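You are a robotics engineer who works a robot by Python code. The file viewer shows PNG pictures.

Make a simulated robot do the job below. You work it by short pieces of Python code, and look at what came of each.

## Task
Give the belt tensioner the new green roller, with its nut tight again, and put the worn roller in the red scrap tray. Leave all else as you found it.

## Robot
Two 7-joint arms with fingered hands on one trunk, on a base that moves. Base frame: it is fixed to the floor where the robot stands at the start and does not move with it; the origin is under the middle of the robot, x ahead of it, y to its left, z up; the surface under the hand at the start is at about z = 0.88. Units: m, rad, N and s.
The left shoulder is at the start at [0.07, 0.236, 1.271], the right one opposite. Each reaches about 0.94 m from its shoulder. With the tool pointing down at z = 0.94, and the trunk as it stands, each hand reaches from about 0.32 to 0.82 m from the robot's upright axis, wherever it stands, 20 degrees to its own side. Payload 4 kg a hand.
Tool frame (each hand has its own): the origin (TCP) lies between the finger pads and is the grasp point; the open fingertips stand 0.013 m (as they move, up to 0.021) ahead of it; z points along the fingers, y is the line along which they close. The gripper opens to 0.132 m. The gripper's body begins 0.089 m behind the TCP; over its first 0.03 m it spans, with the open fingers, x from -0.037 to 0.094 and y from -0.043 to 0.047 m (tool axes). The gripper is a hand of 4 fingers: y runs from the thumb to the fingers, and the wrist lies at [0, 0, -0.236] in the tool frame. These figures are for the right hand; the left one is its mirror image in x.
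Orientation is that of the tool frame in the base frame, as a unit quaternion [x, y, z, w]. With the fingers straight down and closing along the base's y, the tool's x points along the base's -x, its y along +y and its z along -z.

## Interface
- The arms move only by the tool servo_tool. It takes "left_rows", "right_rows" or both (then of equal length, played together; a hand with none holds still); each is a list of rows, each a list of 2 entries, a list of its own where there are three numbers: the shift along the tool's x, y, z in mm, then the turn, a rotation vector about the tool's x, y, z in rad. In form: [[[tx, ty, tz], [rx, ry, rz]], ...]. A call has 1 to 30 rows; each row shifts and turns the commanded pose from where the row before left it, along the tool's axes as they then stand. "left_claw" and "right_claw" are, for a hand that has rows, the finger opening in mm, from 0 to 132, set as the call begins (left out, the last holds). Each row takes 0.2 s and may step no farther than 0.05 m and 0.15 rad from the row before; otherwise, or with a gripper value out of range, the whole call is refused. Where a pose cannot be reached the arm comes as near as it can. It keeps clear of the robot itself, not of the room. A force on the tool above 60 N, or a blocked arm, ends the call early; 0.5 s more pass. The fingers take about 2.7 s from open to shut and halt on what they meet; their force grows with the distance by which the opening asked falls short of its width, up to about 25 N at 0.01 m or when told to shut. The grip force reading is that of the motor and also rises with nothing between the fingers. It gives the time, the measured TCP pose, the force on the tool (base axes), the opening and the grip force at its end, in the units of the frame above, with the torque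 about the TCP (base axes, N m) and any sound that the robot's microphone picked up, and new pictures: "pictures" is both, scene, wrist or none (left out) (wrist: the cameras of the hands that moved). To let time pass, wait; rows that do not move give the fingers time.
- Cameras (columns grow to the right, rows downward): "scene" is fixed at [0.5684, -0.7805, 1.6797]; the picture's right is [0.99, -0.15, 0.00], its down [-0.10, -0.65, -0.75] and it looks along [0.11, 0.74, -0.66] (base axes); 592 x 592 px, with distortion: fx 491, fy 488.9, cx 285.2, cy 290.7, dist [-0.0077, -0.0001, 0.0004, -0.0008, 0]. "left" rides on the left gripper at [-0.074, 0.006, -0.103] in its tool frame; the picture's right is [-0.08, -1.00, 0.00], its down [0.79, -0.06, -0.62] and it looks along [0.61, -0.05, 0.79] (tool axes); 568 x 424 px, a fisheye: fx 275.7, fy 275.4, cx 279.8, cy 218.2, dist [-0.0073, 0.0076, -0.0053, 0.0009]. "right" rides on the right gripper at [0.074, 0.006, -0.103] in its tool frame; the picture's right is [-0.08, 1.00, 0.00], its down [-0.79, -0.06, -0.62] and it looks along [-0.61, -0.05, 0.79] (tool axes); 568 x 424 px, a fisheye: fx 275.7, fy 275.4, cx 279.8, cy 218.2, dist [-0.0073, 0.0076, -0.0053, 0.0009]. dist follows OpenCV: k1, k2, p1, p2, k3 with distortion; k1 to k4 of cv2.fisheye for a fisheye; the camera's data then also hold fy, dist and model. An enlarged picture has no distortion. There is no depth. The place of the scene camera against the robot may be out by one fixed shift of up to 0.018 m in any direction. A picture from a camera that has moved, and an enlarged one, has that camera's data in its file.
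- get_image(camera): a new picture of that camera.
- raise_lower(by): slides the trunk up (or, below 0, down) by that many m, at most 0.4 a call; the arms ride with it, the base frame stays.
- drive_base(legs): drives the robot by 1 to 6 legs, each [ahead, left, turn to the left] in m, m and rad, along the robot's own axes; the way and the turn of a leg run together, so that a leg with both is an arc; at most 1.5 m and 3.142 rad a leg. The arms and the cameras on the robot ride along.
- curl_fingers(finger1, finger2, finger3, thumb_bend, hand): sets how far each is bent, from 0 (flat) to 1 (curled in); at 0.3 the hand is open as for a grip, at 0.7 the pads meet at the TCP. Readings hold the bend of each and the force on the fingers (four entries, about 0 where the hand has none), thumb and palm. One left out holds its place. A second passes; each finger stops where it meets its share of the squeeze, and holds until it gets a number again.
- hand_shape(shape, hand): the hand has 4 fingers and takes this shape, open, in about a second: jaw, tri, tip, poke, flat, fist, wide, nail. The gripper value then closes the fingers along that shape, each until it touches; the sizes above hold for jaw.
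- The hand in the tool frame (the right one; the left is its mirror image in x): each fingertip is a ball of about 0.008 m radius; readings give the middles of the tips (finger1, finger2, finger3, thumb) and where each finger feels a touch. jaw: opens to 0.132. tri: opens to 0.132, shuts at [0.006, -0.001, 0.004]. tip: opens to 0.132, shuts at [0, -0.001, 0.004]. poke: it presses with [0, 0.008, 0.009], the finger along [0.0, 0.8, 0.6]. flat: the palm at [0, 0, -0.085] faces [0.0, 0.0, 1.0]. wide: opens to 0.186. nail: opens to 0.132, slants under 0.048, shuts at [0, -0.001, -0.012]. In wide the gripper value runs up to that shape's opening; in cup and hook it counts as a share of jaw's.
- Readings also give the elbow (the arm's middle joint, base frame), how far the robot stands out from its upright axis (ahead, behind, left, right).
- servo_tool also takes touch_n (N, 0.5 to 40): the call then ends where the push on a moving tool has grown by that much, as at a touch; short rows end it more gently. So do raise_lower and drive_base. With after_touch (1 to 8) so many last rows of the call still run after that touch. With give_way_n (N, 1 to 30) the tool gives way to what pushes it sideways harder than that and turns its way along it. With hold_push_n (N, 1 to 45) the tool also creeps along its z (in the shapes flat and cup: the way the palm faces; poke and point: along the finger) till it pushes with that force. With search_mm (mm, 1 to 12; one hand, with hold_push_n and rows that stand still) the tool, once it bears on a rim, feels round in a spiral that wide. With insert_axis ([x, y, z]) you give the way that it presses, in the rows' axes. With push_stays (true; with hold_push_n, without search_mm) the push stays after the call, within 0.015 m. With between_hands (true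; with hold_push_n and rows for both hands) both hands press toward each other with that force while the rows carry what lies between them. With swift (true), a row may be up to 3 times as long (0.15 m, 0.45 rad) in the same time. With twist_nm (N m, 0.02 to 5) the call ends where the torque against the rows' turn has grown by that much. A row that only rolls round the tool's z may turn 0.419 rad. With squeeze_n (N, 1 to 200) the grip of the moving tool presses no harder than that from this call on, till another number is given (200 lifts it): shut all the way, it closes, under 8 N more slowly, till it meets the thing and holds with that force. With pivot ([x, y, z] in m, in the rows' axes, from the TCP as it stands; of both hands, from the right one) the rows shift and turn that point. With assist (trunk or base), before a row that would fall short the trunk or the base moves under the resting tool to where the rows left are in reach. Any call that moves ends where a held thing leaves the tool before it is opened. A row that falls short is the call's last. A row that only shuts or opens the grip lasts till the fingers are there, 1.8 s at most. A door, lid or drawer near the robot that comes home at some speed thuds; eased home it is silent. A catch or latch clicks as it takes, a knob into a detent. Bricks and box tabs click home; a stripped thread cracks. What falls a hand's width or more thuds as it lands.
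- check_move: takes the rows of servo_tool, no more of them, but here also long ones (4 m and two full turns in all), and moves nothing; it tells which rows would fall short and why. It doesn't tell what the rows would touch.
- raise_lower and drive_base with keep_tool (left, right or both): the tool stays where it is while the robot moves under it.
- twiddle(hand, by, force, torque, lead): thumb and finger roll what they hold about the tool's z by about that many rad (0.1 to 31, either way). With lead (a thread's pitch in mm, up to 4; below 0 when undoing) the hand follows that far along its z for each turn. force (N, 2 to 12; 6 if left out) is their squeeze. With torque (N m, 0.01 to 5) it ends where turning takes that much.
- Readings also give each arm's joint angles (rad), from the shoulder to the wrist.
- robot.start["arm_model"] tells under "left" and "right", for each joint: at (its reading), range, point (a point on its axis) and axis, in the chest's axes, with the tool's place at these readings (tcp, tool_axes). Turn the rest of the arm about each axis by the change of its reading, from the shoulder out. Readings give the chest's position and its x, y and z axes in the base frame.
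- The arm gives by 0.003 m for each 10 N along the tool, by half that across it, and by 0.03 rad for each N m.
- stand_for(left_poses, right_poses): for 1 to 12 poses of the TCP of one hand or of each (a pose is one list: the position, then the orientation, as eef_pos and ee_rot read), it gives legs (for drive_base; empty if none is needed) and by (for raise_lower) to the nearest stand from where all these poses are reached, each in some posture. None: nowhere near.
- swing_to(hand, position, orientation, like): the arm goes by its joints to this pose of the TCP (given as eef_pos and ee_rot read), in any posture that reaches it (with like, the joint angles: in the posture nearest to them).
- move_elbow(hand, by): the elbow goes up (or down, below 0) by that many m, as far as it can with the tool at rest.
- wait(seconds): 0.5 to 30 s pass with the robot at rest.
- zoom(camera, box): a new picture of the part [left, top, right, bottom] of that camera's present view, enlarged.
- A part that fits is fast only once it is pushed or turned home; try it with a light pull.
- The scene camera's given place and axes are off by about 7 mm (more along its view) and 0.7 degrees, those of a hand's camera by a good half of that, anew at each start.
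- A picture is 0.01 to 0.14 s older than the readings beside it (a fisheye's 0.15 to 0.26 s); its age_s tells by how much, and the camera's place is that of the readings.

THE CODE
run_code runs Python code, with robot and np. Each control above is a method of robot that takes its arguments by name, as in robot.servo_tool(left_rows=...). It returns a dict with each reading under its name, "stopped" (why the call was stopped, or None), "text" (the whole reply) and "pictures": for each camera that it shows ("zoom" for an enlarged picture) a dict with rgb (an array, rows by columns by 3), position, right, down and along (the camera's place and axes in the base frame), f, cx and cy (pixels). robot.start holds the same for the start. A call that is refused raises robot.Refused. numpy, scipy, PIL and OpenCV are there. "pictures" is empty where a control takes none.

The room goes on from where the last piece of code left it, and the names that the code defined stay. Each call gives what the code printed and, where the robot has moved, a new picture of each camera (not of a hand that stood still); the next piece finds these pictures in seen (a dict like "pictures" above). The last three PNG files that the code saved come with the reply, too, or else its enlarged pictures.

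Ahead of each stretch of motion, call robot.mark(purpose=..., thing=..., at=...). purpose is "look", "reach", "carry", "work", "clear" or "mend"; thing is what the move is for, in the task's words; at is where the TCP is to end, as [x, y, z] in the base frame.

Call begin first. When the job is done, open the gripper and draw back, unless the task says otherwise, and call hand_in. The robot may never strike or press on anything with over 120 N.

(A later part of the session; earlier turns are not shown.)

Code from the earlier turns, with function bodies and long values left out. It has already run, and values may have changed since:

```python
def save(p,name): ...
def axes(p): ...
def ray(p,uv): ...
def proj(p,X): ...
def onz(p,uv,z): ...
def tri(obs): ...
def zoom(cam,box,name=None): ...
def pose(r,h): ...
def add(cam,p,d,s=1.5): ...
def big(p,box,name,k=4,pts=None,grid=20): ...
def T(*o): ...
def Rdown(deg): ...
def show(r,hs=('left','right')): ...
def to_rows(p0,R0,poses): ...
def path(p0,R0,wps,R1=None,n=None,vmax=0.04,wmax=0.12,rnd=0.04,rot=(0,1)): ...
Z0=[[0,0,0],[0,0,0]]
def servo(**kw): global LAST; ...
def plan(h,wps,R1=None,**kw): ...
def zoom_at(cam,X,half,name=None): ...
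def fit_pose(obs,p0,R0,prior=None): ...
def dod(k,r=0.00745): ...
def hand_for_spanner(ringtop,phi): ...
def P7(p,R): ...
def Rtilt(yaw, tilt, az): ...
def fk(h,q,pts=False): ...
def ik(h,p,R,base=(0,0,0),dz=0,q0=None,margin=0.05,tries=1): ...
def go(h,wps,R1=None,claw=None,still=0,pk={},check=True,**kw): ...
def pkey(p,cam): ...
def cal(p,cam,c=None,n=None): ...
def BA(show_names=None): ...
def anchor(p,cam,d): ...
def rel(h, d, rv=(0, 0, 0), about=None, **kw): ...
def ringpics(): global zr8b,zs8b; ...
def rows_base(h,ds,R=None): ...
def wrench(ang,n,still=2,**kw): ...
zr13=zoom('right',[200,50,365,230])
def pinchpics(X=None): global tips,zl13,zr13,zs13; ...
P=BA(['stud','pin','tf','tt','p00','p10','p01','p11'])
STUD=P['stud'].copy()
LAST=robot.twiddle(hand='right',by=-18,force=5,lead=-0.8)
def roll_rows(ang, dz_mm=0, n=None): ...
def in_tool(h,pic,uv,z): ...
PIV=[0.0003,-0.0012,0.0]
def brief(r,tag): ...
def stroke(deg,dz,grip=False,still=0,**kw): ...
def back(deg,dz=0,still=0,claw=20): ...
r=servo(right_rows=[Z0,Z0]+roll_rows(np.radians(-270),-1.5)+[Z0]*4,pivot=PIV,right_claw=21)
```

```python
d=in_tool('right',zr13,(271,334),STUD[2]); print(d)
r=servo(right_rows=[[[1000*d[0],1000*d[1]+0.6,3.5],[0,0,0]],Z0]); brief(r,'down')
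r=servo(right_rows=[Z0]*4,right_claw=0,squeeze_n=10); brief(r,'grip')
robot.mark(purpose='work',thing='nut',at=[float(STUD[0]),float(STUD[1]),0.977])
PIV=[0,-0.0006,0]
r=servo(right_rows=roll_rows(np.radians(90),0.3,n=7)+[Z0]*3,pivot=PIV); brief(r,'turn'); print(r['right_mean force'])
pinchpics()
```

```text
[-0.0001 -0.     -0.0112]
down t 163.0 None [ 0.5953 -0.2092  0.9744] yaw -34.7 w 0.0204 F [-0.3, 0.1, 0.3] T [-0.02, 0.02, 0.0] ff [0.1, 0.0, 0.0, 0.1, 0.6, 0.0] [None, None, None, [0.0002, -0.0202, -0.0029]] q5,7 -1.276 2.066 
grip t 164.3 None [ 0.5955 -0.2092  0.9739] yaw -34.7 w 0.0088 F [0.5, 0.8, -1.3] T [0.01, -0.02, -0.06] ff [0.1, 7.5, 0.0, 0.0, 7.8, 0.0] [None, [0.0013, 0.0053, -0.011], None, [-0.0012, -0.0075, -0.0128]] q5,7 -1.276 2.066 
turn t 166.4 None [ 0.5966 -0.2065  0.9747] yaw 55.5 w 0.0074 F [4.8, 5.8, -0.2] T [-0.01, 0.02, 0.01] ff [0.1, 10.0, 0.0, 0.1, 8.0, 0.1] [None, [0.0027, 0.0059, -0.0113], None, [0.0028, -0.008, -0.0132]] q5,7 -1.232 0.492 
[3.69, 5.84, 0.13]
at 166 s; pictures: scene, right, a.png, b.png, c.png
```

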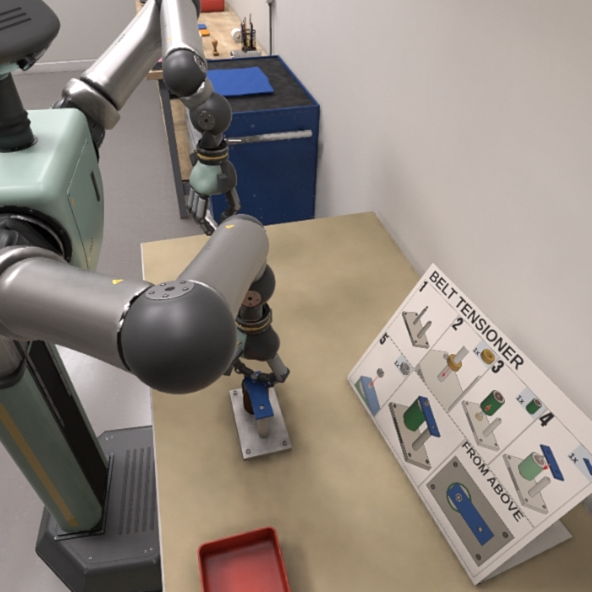

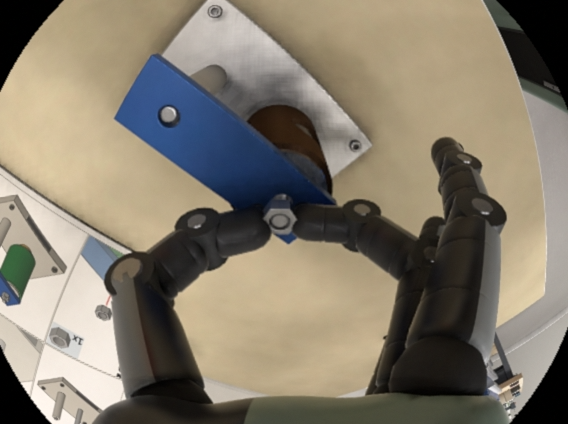

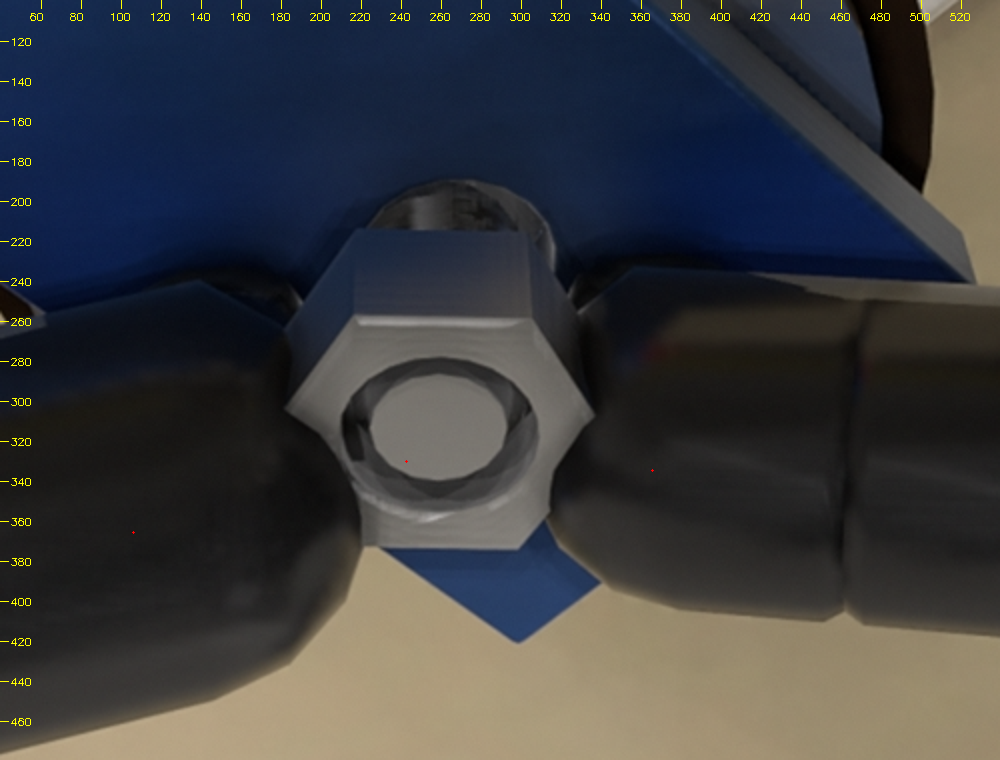

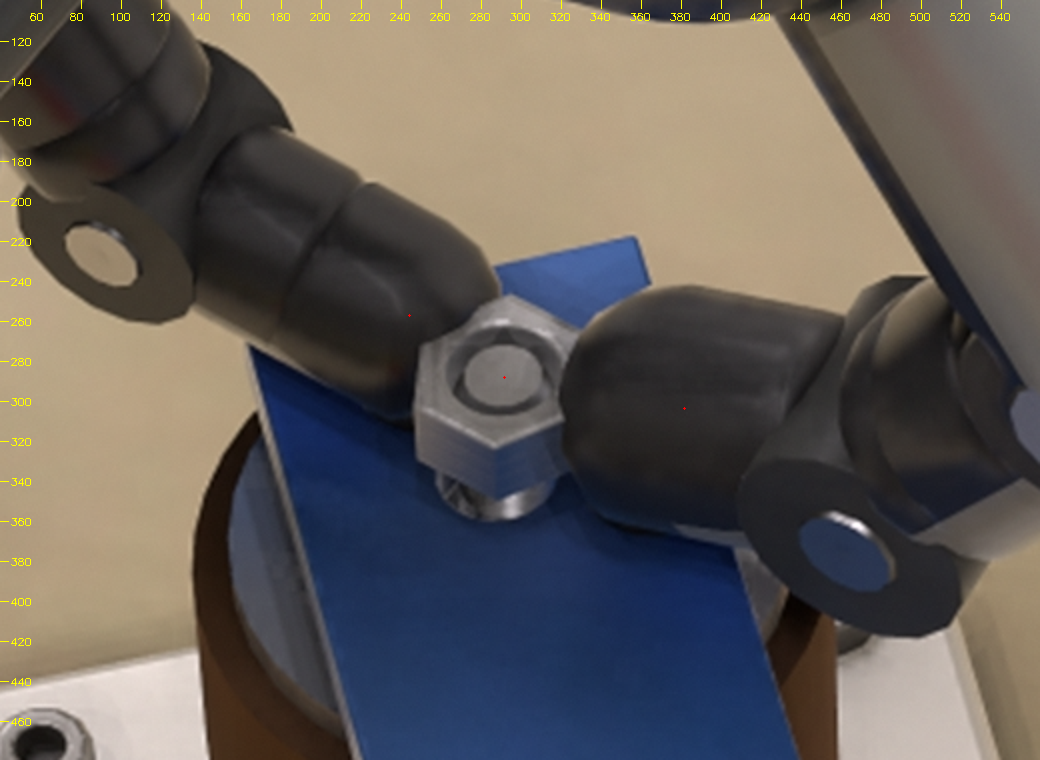

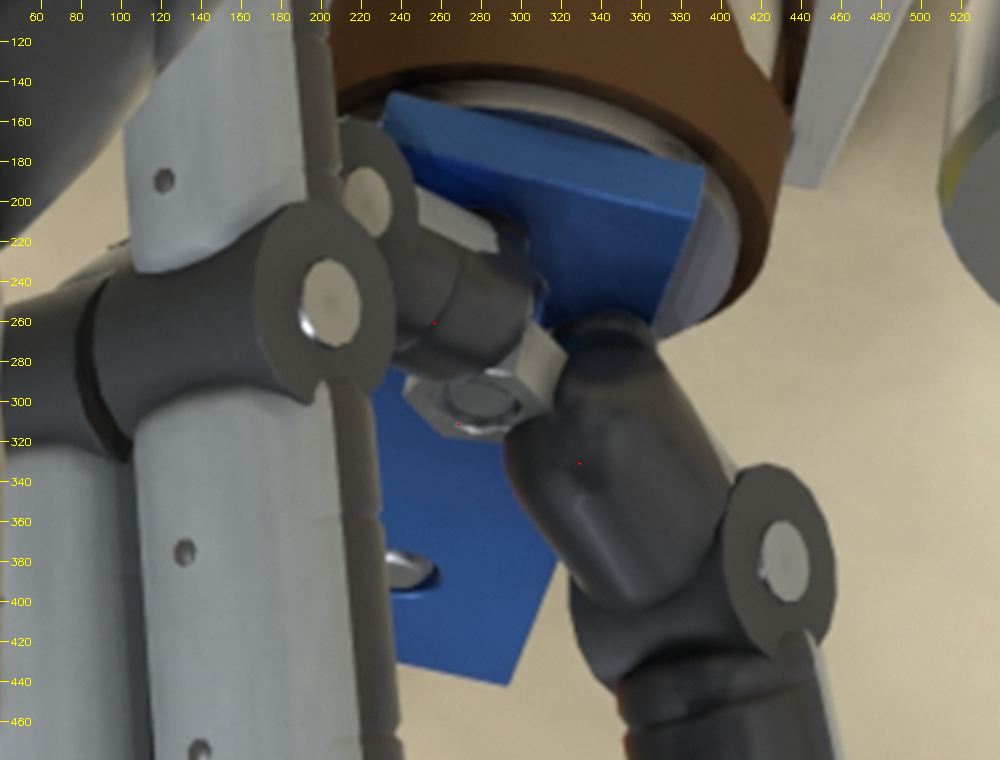

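```python
r=servo(right_rows=[Z0,Z0]+roll_rows(np.radians(30),0,n=3)+[Z0]*3,pivot=PIV,right_claw=20); brief(r,'open')
zr13=zoom('right',[225,160,345,270]); big(zr13,[140,180,420,440],'a.png',2)
r=servo(right_rows=[Z0]*4,right_claw=0,squeeze_n=10); brief(r,'grip')
r=servo(right_rows=roll_rows(np.radians(20),0.07,n=3)+[Z0]*3,pivot=PIV); brief(r,'turn'); print(r['right_mean force'])
zr14=zoom('right',[225,160,345,270]); big(zr14,[140,180,420,440],'b.png',2)
zs13=zoom('scene',[235,355,275,395]); big(zs13,[150,200,430,460],'c.png',2)
```

```text
open t 170.3 None [ 0.594  -0.2092  0.9736] yaw 85.5 w 0.0209 F [-0.2, -0.1, 0.6] T [0.03, -0.04, 0.0] ff [0.1, 0.1, 0.0, 0.0, 0.8, 0.0] [None, None, None, [0.0023, -0.013, -0.0036]] q5,7 -1.223 -0.024 
grip t 171.6 None [ 0.5941 -0.2094  0.9732] yaw 85.2 w 0.0106 F [0.3, 0.0, 0.2] T [-0.03, 0.02, -0.03] ff [0.0, 6.6, 0.0, 0.0, 6.8, 0.0] [None, [0.0015, 0.0061, -0.0121], None, [-0.0015, -0.0067, -0.0134]] q5,7 -1.223 -0.024 
turn t 173.2 None [ 0.5938 -0.2088  0.9741] yaw 105.4 w 0.0089 F [-2.6, 4.3, -0.6] T [-0.04, -0.03, -0.02] ff [0.0, 10.1, 0.1, 0.0, 7.7, 0.0] [None, [0.0019, 0.0075, -0.0112], None, [0.0027, -0.0068, -0.013]] q5,7 -1.222 -0.372 
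[-2.02, 4.14, 0.43]
at 173 s; pictures: scene, right, a.png, b.png, c.png
```

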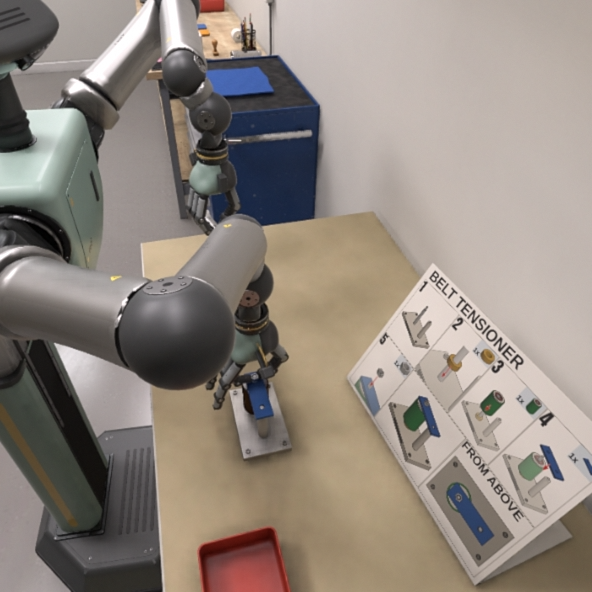

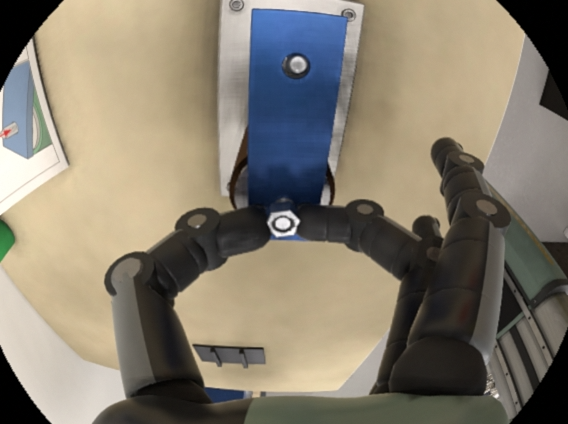

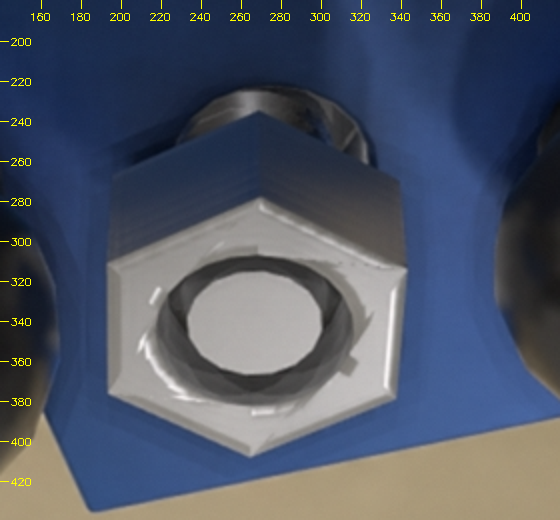

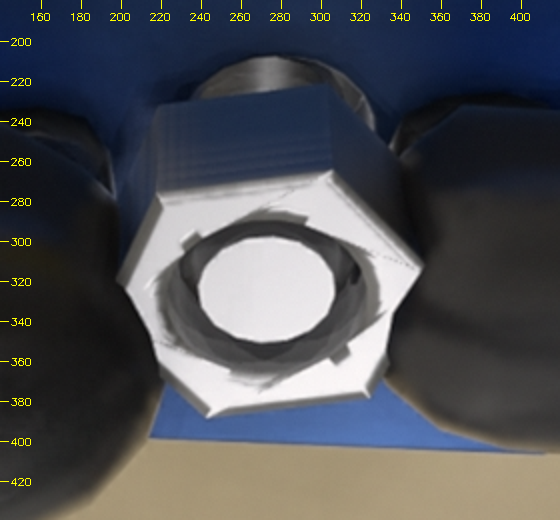

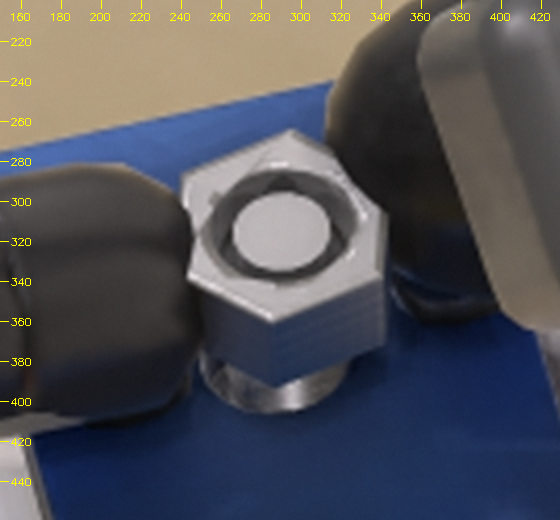

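```python
r=servo(right_rows=[Z0,Z0]+[[[0,0,-0.8],[0,0,0.17]],[[0,0,-0.4],[0,0,0.17]]]+[Z0]*2,pivot=PIV,right_claw=20); brief(r,'open')
zr13=zoom('right',[225,160,345,270]); big(zr13,[140,180,420,440],'a.png',2)
r=servo(right_rows=[Z0]*4,right_claw=0,squeeze_n=20); brief(r,'grip'); print(r['right_mean force'],r['right_fingertips'])
r=servo(right_rows=[[[0,0,-1],[0,0,0]]]*2+[Z0]*4); brief(r,'pull'); print(r['right_mean force'],r['right_fingertips'])
zr14=zoom('right',[225,160,345,270]); big(zr14,[140,180,420,440],'b.png',2)
zs13=zoom('scene',[235,355,275,395]); big(zs13,[150,200,430,460],'c.png',2)
```

```text
open t 176.3 None [ 0.5944 -0.2095  0.9744] yaw 85.5 w 0.0209 F [0.6, 0.0, 0.2] T [0.0, 0.01, -0.01] ff [0.0, 0.0, 0.1, 0.0, 0.0, 0.1] None q5,7 -1.246 -0.035 
grip t 178.4 None [ 0.5942 -0.2095  0.974 ] yaw 85.5 w 0.008 F [-0.9, -0.7, -0.9] T [0.0, 0.02, -0.06] ff [0.0, 16.9, 0.0, 0.0, 15.5, 0.0] [None, [0.0009, 0.0064, -0.012], None, [-0.0013, -0.0076, -0.0132]] q5,7 -1.244 -0.035 
[-0.87, 0.18, -0.07] [[0.0225, 0.0847, -0.0005], [-0.0001, 0.0114, -0.012], [-0.0227, 0.0781, 0.0028], [-0.0004, -0.0143, -0.0122]]
pull t 179.8 None [ 0.5947 -0.2108  0.9774] yaw 85.7 w 0.008 F [0.6, -0.4, -0.7] T [-0.02, 0.01, -0.01] ff [0.0, 16.3, 0.0, 0.1, 16.3, 0.0] [None, [-0.0002, 0.0054, -0.0117], None, [-0.0003, -0.0068, -0.0127]] q5,7 -1.248 -0.035 
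[0.14, -0.01, -0.32] [[0.0231, 0.0773, 0.0042], [0.0007, 0.0107, -0.011], [-0.0227, 0.0781, 0.0028], [-0.0004, -0.0142, -0.0148]]
at 180 s; pictures: scene, right, a.png, b.png, c.png
```

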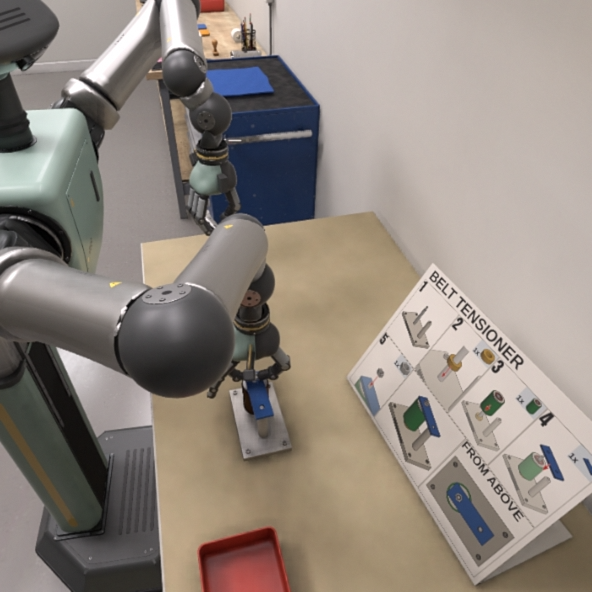

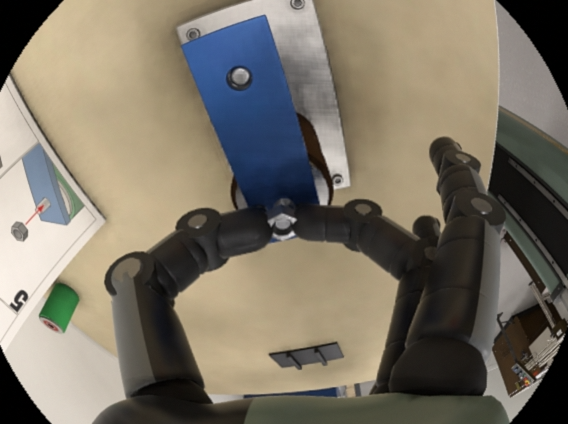

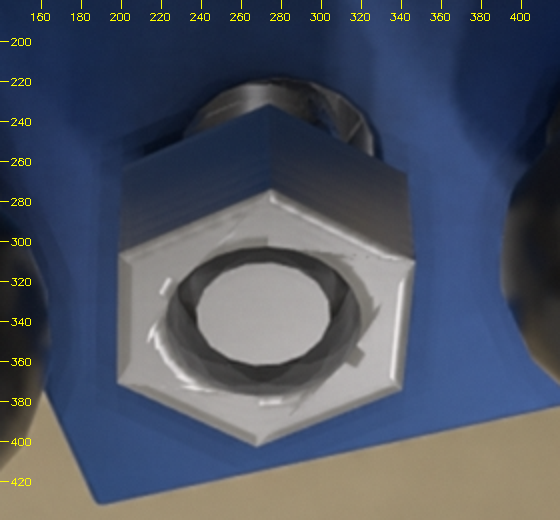

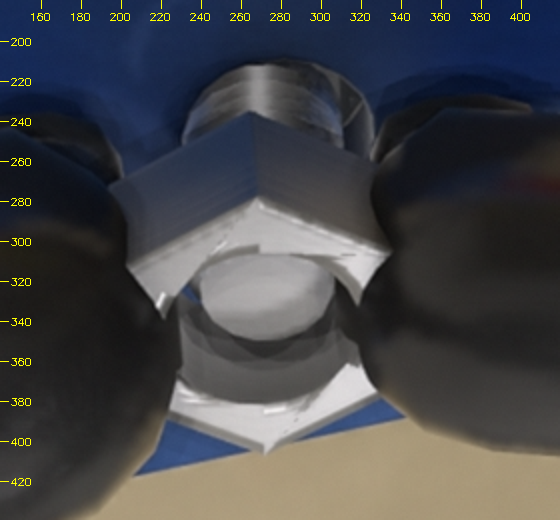

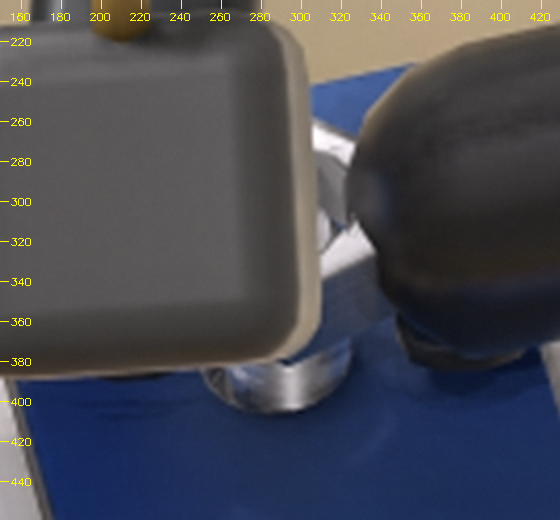

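```python
r=servo(right_rows=[Z0]*5,right_claw=5,squeeze_n=8); brief(r,'ease'); print(r['right_fingertips'],r['right_bend'],r['right_gripper_force'])
zr14=zoom('right',[225,160,345,270]); big(zr14,[140,180,420,440],'b.png',2)
```

```text
ease t 181.0 None [ 0.5944 -0.2107  0.9774] yaw 85.7 w 0.0081 F [0.3, 0.2, -0.2] T [0.0, -0.01, -0.01] ff [0.0, 6.9, 0.1, 0.0, 6.9, 0.0] [None, [-0.0003, 0.0058, -0.0108], None, [0.0004, -0.0069, -0.0131]] q5,7 -1.248 -0.035 
[[0.0231, 0.0773, 0.0042], [-0.0003, 0.0119, -0.0108], [-0.0227, 0.0781, 0.0028], [0.0003, -0.0146, -0.0127]] [0.26, 0.73, 0.27, 0.9] 7.7
at 181 s; pictures: scene, b.png
```

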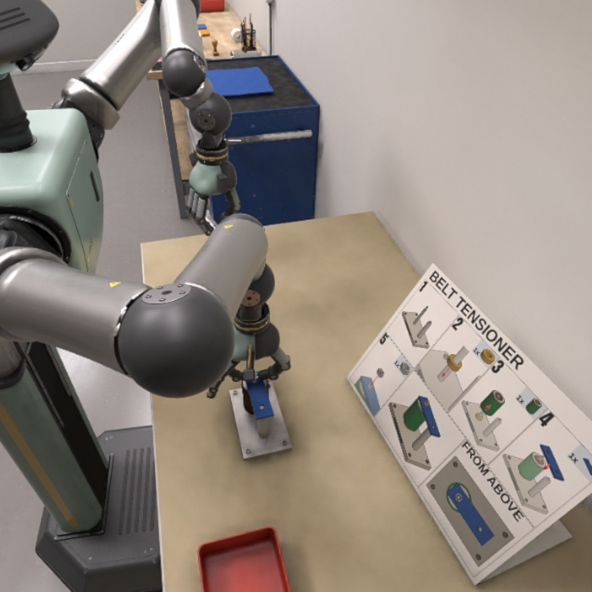

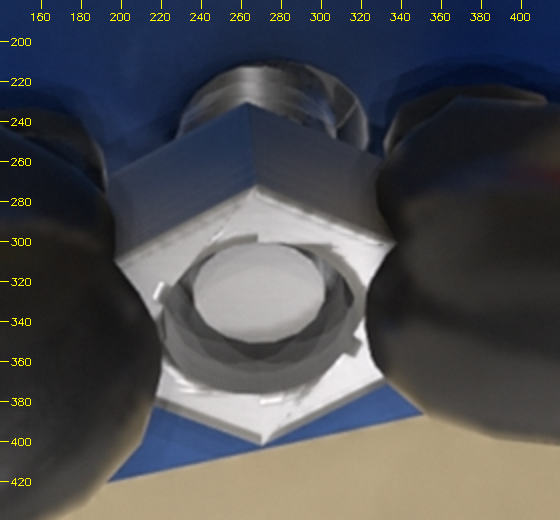

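```python
NUT_SPOT=np.array([0.73,-0.39]); NUT_YAW=66
robot.mark(purpose='carry',thing='nut',at=[0.73,-0.39,0.877])
p,R=pose(LAST,'right')
up=[(p+[0,0,z],R) for z in (0.002,0.006,0.013)]
poses=up+path(up[-1][0],R,[p+[0,0,0.04],[0.72,-0.385,1.01],[NUT_SPOT[0],NUT_SPOT[1],0.905]],Rdown(NUT_YAW),rnd=0.05,vmax=0.035)
rows=to_rows(p,R,poses)+[Z0]*3; t=robot.check_move(right_rows=rows)['text']; print(t)
if t.startswith('every'):
    r=servo(right_rows=rows); show(r,('right',))
zr14=zoom('right',[225,160,345,270]); big(zr14,[140,180,420,440],'a.png',2)
zs14=zoom('scene',[235,355,285,425]); big(zs14,[100,20,500,570],'b.png',2)
```

```text
every row is in reach
right fingertips at the last pose, as now bent (base frame): [[0.65, -0.379, 0.901], [0.719, -0.385, 0.916], [0.668, -0.337, 0.902], [0.743, -0.395, 0.918]]
t 184.7 stopped: None
right [ 0.7304 -0.3904  0.9047] yaw 66.17 z [ 0.0028 -0.0006 -1.    ] F [0.5, -0.3, -0.2] T [0.0, -0.02, 0.02] w 0.0085 gf 7.5 ff [0.0, 7.4, 0.0, 0.0, 7.4, 0.0]
   tips [[0.0231, 0.0773, 0.0042], [0.0002, 0.0109, -0.0106], [-0.0227, 0.0781, 0.0028], [0.0003, -0.0146, -0.0127]] q [1.873, 0.955, -2.189, 1.655, -1.189, 0.136, -0.485]
   | left_mean force: [-0.38, 0.03, -0.64]
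   | left_touch: [[-0.0232, 0.005, 0.0037], [-0.0003, 0.0058, 0.006], [0.0228, 0.0049, 0.005], [0.0003, -0.0084, 0.0033]]
   | right_mean force: [-0.02, 0.09, 0.0]
   | right_touch: [-, [-0.0001, 0.0065, -0.0111], -, [-0.0002, -0.0069, -0.0139]]
   | right joints allow a turn about the tool's z of: [3.491, -2.618]
at 185 s; pictures: scene, right, a.png, b.png
```

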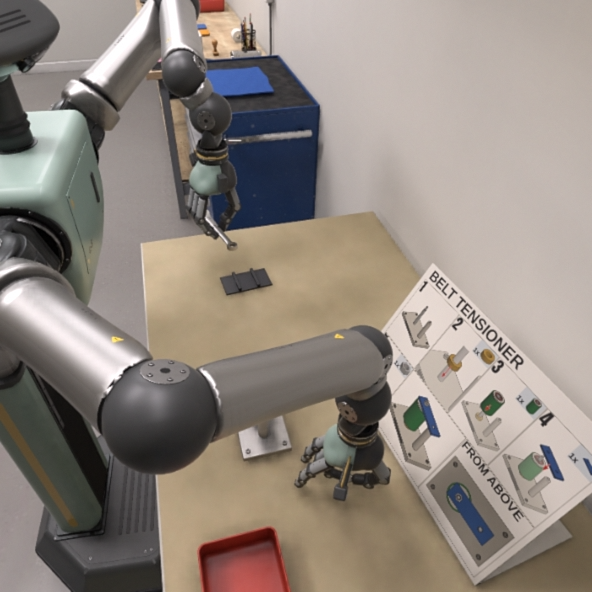

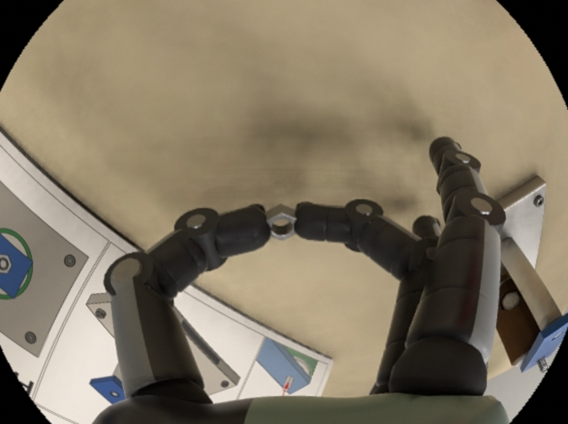

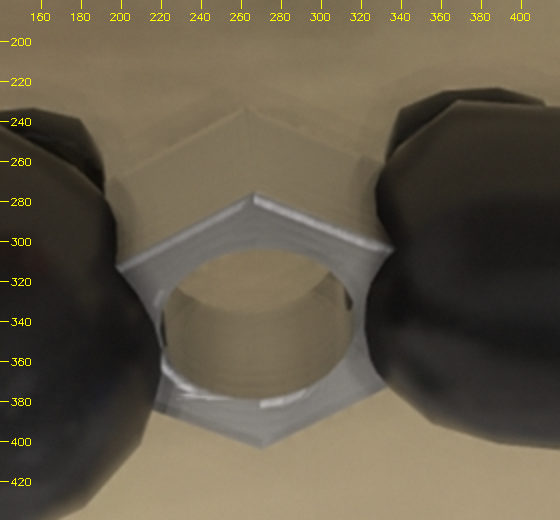

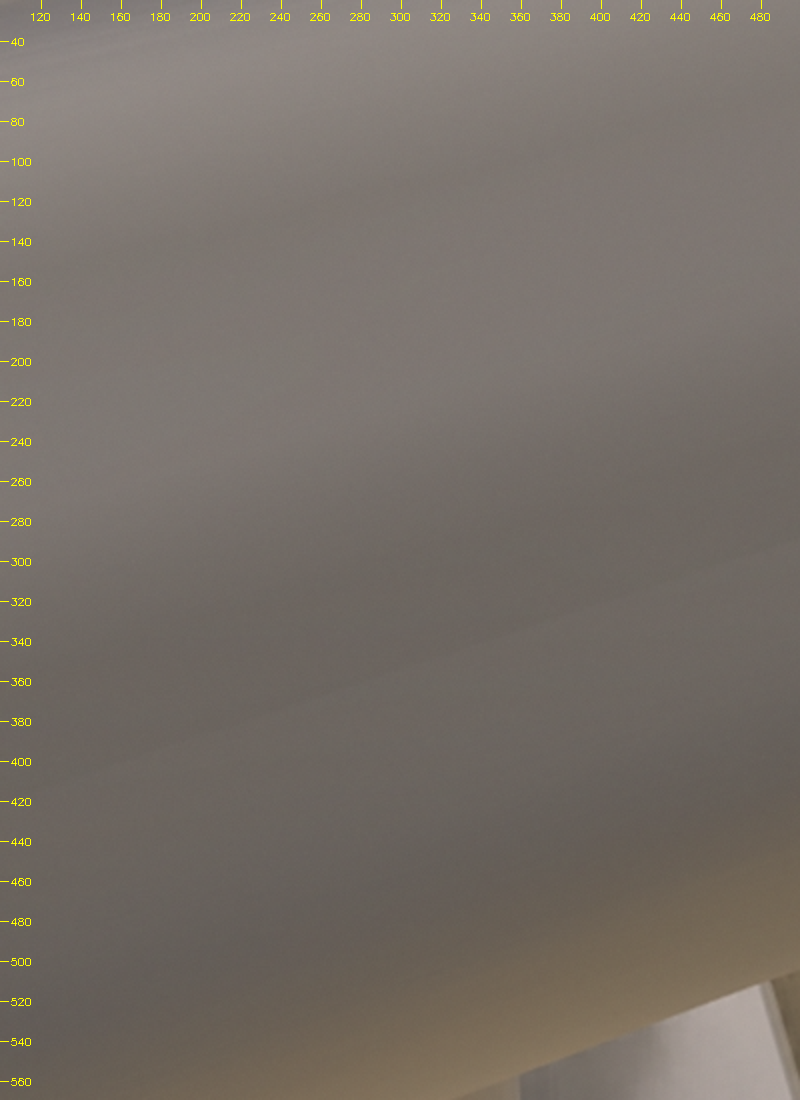

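```python
r=servo(right_rows=rows_base('right',[(0,0,-4),(0,0,-4),(0,0,-4),(0,0,-3),(0,0,-3),(0,0,-3),(0,0,-2.5),(0,0,-2),(0,0,-2)])+[Z0]*2,touch_n=8); show(r,('right',))
```

```text
t 186.6 stopped: stopped in row 7 (right hand): the force on the tool changed by as much as was asked; the commanded pose now lies on the row's line, as far along as the tool got
right [ 0.73   -0.3884  0.8905] yaw 66.17 z [-0.0061 -0.0016 -1.    ] F [0.2, -1.2, 2.2] T [0.04, 0.22, 0.07] w 0.0085 gf 7.7 ff [1.8, 7.3, 0.9, 0.1, 7.4, 0.0]
   tips [[0.0231, 0.0773, 0.0042], [0.0002, 0.0109, -0.0106], [-0.0227, 0.0781, 0.0028], [0.0003, -0.0146, -0.0127]] q [1.834, 0.946, -2.189, 1.63, -1.164, 0.131, -0.494]
   | left_touch: [[-0.0223, 0.0066, 0.0043], [0.0002, 0.0056, 0.0045], [0.0227, 0.0055, 0.005], [-0.0001, -0.0084, 0.0043]]
   | right_touch: [[0.0234, 0.078, 0.0103], [0.0007, 0.0056, -0.0109], [-0.0234, 0.0777, 0.0102], [0.0, -0.0073, -0.0134]]
   | right joints allow a turn about the tool's z of: [3.491, -2.618]
   | stopped in row 7 (right hand): the force on the tool changed by as much as was asked; the commanded pose now lies on the row's line, as far along as the tool got
at 187 s; pictures: scene, right
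```

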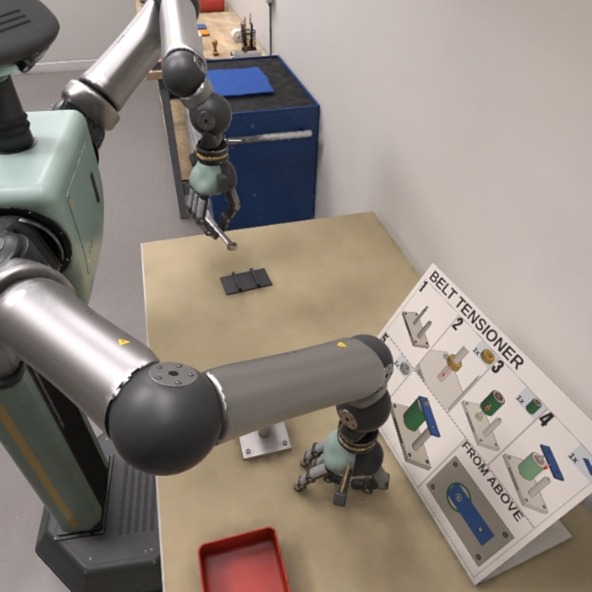

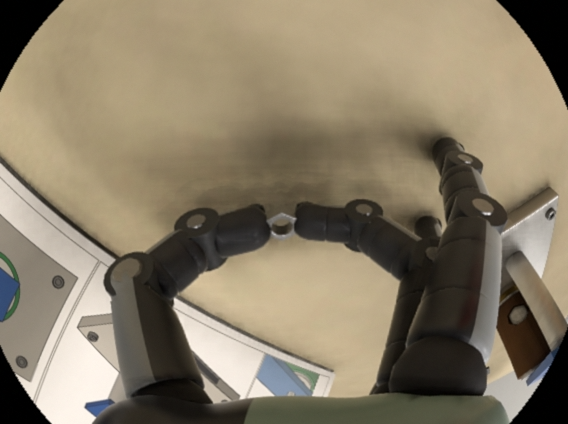

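```python
r=servo(right_rows=[Z0]*6,right_claw=10); brief(r,'ease'); print(r['right_fingertips'],r['right_bend'],r['right_gripper_force'])
zr14=zoom('right',[225,160,345,270]); big(zr14,[140,180,420,440],'b.png',2)
```

```text
ease t 188.3 None [ 0.7301 -0.3884  0.8902] yaw 66.2 w 0.011 F [1.4, -0.9, 1.5] T [0.04, 0.14, 0.02] ff [1.4, 1.3, 0.4, 0.0, 1.2, 0.0] [[0.0232, 0.0802, 0.0097], [0.0003, 0.0067, -0.0119], [-0.0231, 0.0801, 0.0098], [-0.0009, -0.0066, -0.0133]] q5,7 -1.162 -0.492 
[[0.0224, 0.0797, 0.0028], [-0.0002, 0.0131, -0.0104], [-0.0234, 0.0796, 0.0022], [-0.0003, -0.0146, -0.0134]] [0.25, 0.72, 0.24, 0.56] 0.0
at 188 s; pictures: scene, b.png
```

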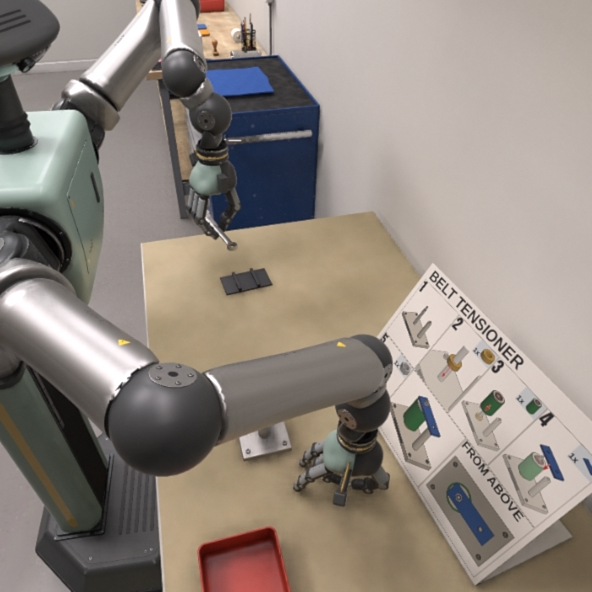

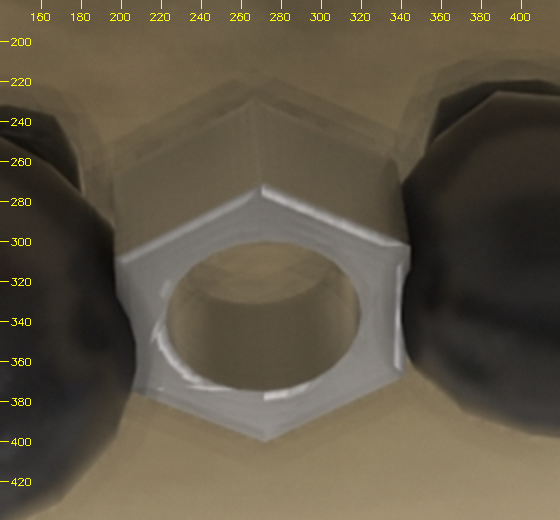

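```python
LAST=r=robot.wait(seconds=1.0); brief(r,'wait'); print(r['right_fingertips'],r['right_bend'],r['right_gripper_force'])
zr14=zoom('right',[225,160,345,270]); big(zr14,[140,180,420,440],'b.png',2)
```

```text
wait t 189.4 None [ 0.7298 -0.3882  0.8902] yaw 66.2 w 0.0103 F [0.9, -0.7, 1.9] T [0.04, 0.17, -0.01] ff [1.2, 1.8, 0.6, 0.0, 1.8, 0.0] [[0.0234, 0.0811, 0.0103], [0.0004, 0.0058, -0.0111], [-0.0234, 0.0807, 0.0087], [0.0007, -0.0068, -0.0138]] q5,7 -1.162 -0.492 
[[0.023, 0.0806, 0.0036], [0.0004, 0.0121, -0.0104], [-0.0234, 0.0796, 0.0022], [-0.0003, -0.0146, -0.0134]] [0.24, 0.72, 0.24, 0.56] 0.0
at 189 s; pictures: scene, b.png
```

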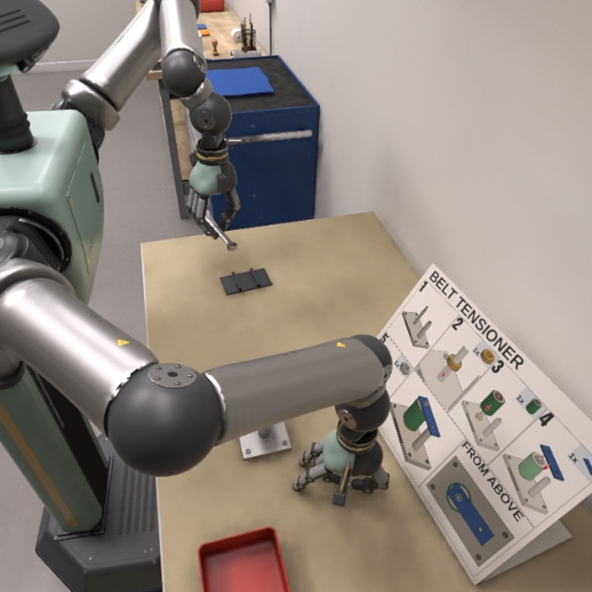

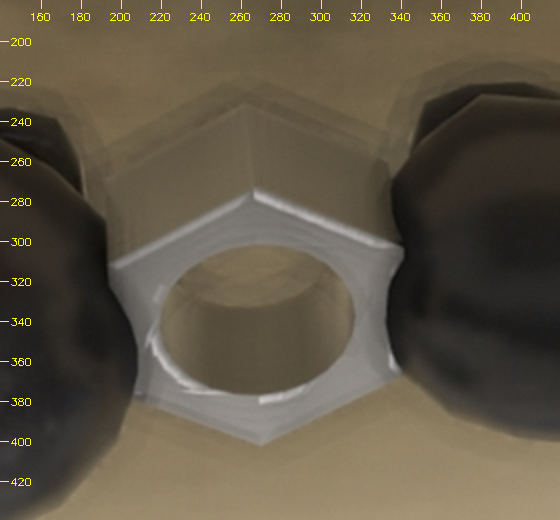

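```python
r=servo(right_rows=rows_base('right',[(0,0,2)])+[Z0]*4); brief(r,'free'); print(r['right_fingertips'],r['right_bend'],r['right_gripper_force'])
```

```text
free t 190.7 None [ 0.7292 -0.3896  0.8901] yaw 66.2 w 0.0106 F [-0.1, 1.0, 0.5] T [0.01, 0.0, -0.01] ff [0.1, 1.9, 0.0, 0.0, 1.7, 0.1] [None, [0.0004, 0.006, -0.01], None, [0.0001, -0.0068, -0.0136]] q5,7 -1.162 -0.489 
[[0.0235, 0.0797, 0.0026], [0.0006, 0.0131, -0.0101], [-0.0241, 0.0789, 0.001], [-0.0003, -0.0146, -0.0134]] [0.24, 0.72, 0.25, 0.56] 0.1
at 191 s; pictures: scene
```

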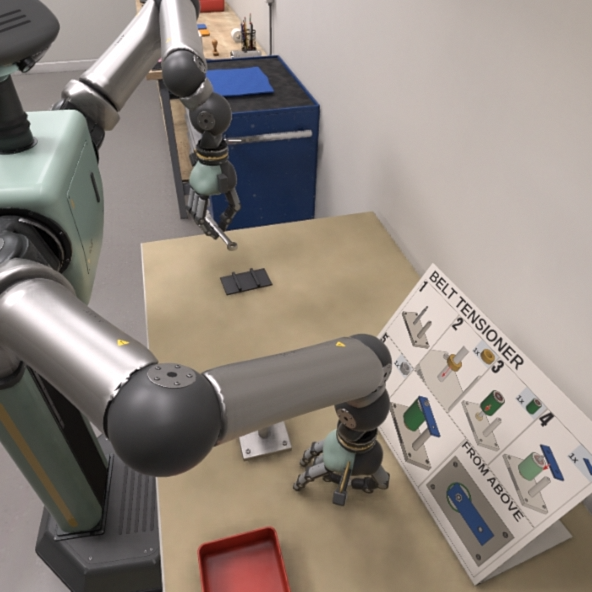

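```python
r=servo(right_rows=[[[0,0,0],[-a,0,0]] for a in (0.03,0.035,0.03,0.02,0.012)]+[Z0]*2,pivot=[0,0.08,0.0026],touch_n=2); show(r,('right',))
p,R=pose(r,'right'); print('nut bottom z',(p+R@[0,0,-0.0087])[2])
zs14=zoom_at('scene',p,45,'a.png')
```

```text
t 192.4 stopped: None
right [ 0.7288 -0.3891  0.8811] yaw 66.21 z [-0.1169  0.0477 -0.992 ] F [0.1, -0.2, 0.2] T [0.01, -0.01, -0.01] w 0.0103 gf 0.0 ff [0.0, 2.5, 0.2, 0.0, 2.5, 0.0]
   tips [[0.0235, 0.0797, 0.0026], [0.0008, 0.012, -0.0111], [-0.0232, 0.0797, 0.0031], [-0.0003, -0.0146, -0.0134]] q [1.787, 0.869, -2.194, 1.475, -1.201, 0.284, -0.571]
   | left_mean force: [-0.42, 0.32, -0.53]
   | left_touch: [[-0.0227, 0.0066, 0.0048], [0.0001, 0.0062, 0.0048], [0.0231, 0.0052, 0.0051], [-0.0002, -0.0071, 0.0036]]
   | right_mean force: [0.14, 0.13, -0.14]
   | right_touch: [-, [-0.0002, 0.0059, -0.0113], -, [0.0002, -0.0061, -0.0128]]
   | right joints allow a turn about the tool's z of: [3.665, -2.443]
nut bottom z 0.8897303945011655
at 192 s; pictures: scene, right, a.png
```

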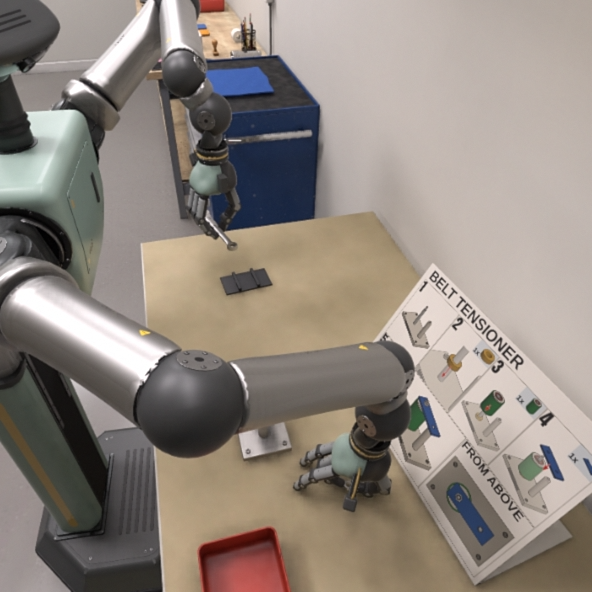

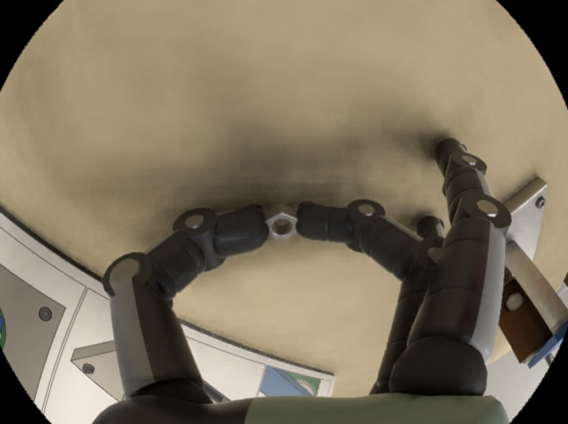

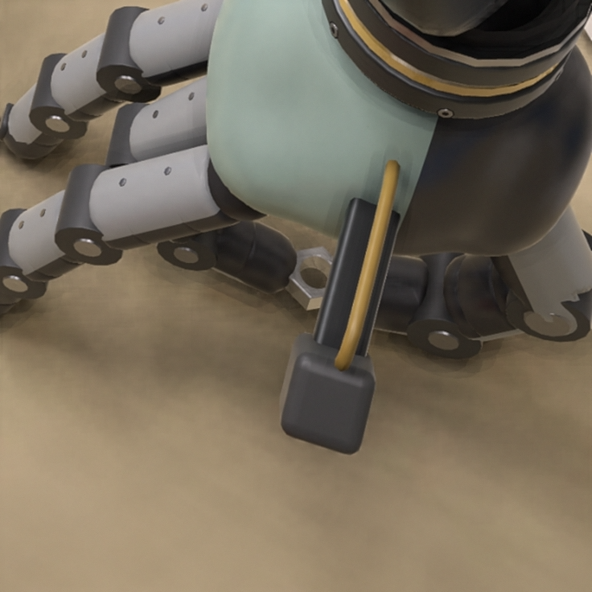

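```python
robot.mark(purpose='clear',thing='nut',at=[0.729,-0.389,0.881])
r=servo(right_rows=[Z0]*5,right_claw=16); brief(r,'let go'); print(r['right_fingertips'])
zr14=zoom('right',[225,140,345,260]); big(zr14,[100,100,460,460],'b.png',2)
```

```text
let go t 193.8 None [ 0.7289 -0.3892  0.8813] yaw 66.2 w 0.0154 F [0.4, 0.2, 0.2] T [0.01, 0.02, 0.02] ff [0.1, 0.1, 0.2, 0.0, 0.0, 0.0] None q5,7 -1.201 -0.571 
[[0.0235, 0.0797, 0.0026], [0.0002, 0.0152, -0.0106], [-0.0232, 0.0797, 0.0031], [0.0005, -0.017, -0.0145]]
at 194 s; pictures: scene, right, b.png
```

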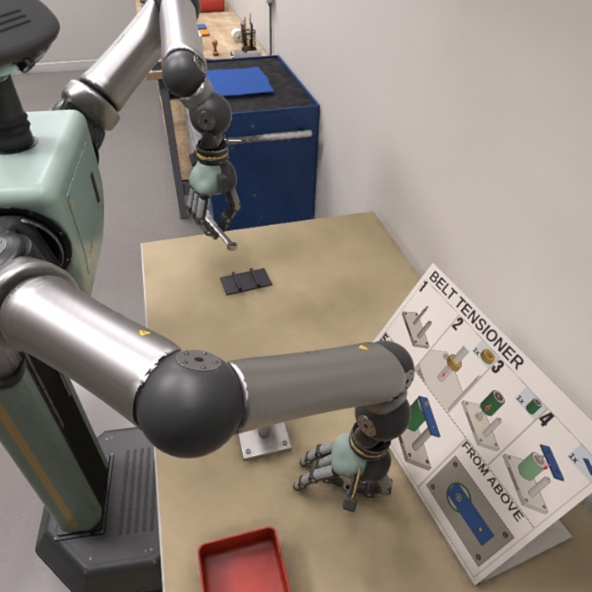

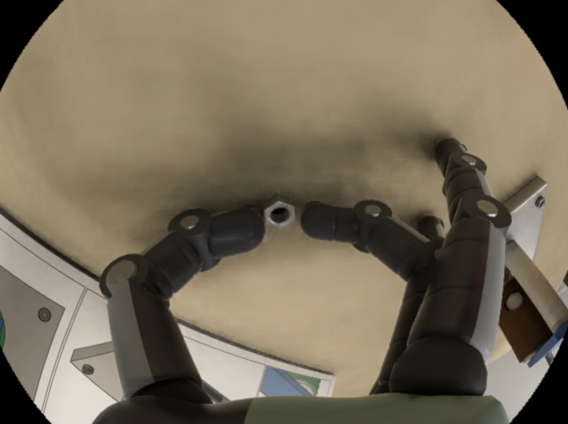

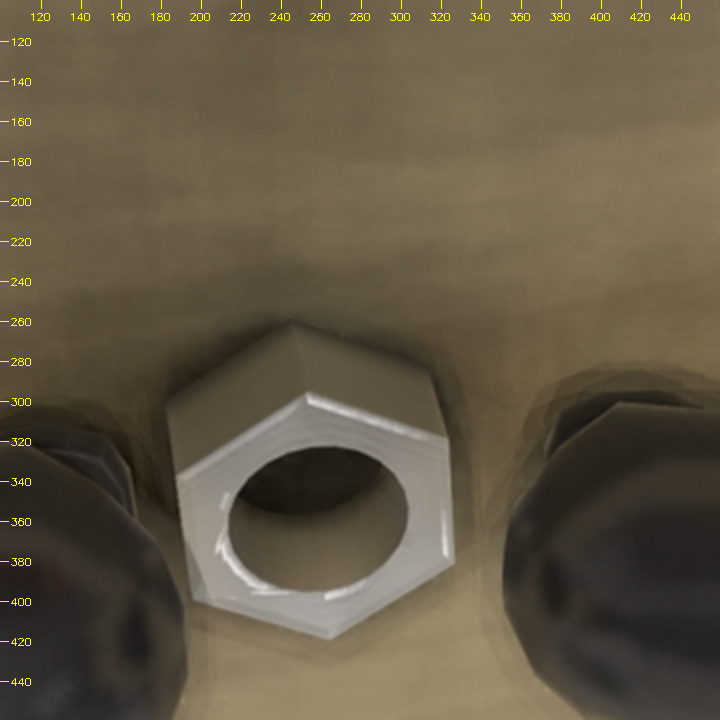

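```python
TZ=0.880
q=cal(zr14,'right'); cs=np.array([onz(q,uv,TZ+0.0064) for uv in [(253,296),(323,318),(327,381),(265,419),(196,399),(187,338)]]); NUT_POS=cs.mean(0)
print(NUT_POS,[(round(float(np.degrees(np.arctan2(d[1],d[0]))),1),round(float(np.linalg.norm(d)*1000),2)) for d in cs-NUT_POS])
PC=(P['p00']+P['p10']+P['p01']+P['p11'])/4; PH=np.degrees(np.arctan2(*(P['stud']-P['pin'])[[1,0]])); print(PC,PH)
p,R=pose(LAST,'right')
robot.mark(purpose='reach',thing='blue plate',at=[float(PC[0]),float(PC[1]),0.982])
r=go('right',[p+[0,0,0.04],[0.705,-0.37,0.99]],Rdown(75),pk=dict(rnd=0.03))
LAST=robot.hand_shape(shape='jaw',hand='right')
r=go('right',[[0.69,-0.35,1.04],[PC[0],PC[1],1.045],[PC[0],PC[1],1.012]],Rdown(PH),claw=48,still=4,squeeze_n=200,pk=dict(rnd=0.04,vmax=0.03))
zr15=zoom('right',[190,50,380,280]); big(zr15,[90,0,480,568],'a.png',2,pts=[proj(cal(zr15,'right'),P[k]) for k in ('stud','pin','b00','b10','b01','p00','p10','p01','p11')])
```

```text
[ 0.7302 -0.3903  0.8864] [(-114.4, 7.51), (-173.1, 7.58), (125.8, 7.58), (66.3, 7.57), (5.8, 7.56), (-53.6, 7.59)]
[ 0.5979 -0.2406  0.9773] 95.72105342232021
t 195.7 stopped: None
right [ 0.7049 -0.3698  0.9892] yaw 74.72 z [ 0.004 -0.002 -1.   ] F [0.1, 0.3, 0.0] T [-0.03, 0.01, -0.04] w 0.0161 gf 0.2 ff [0.0, 0.0, 0.0, 0.1, 0.0, 0.0]
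   tips [[0.0229, 0.1021, -0.0116], [-0.0001, 0.0154, -0.0106], [-0.0226, 0.1031, -0.0123], [-0.0001, -0.0172, -0.0131]] q [2.061, 1.007, -2.143, 1.822, -1.36, 0.204, -0.543]
   | left_touch: [[-0.023, 0.0062, 0.0048], [0.0002, 0.0061, 0.0043], [0.0234, 0.0067, 0.0052], [-0.0001, -0.0079, 0.0037]]
   | right joints allow a turn about the tool's z of: [3.491, -2.443]
t 199.6 stopped: None
right [ 0.5993 -0.2424  1.0118] yaw 95.68 z [ 0. -0. -1.] F [0.1, -0.4, -0.2] T [-0.01, 0.02, -0.02] w 0.0488 gf 0.1 ff [0.0, 0.0, 0.0, 0.1, 0.0, 0.0]
   tips [[0.0232, 0.0318, 0.0057], [0.0008, 0.0311, 0.0048], [-0.0235, 0.0321, 0.0055], [-0.0002, -0.0336, 0.0034]] q [2.203, 0.89, -2.129, 2.335, -1.272, 0.237, -0.297]
   | left_mean force: [0.0, 0.11, -0.84]
   | left_touch: [[-0.0224, 0.006, 0.0039], [-0.0003, 0.0058, 0.0047], [0.0223, 0.0057, 0.0047], [0.0002, -0.0084, 0.0038]]
   | right_mean force: [-0.28, 0.4, -0.05]
   | right joints allow a turn about the tool's z of: [3.316, -2.618]
at 200 s; pictures: scene, right, a.png
```

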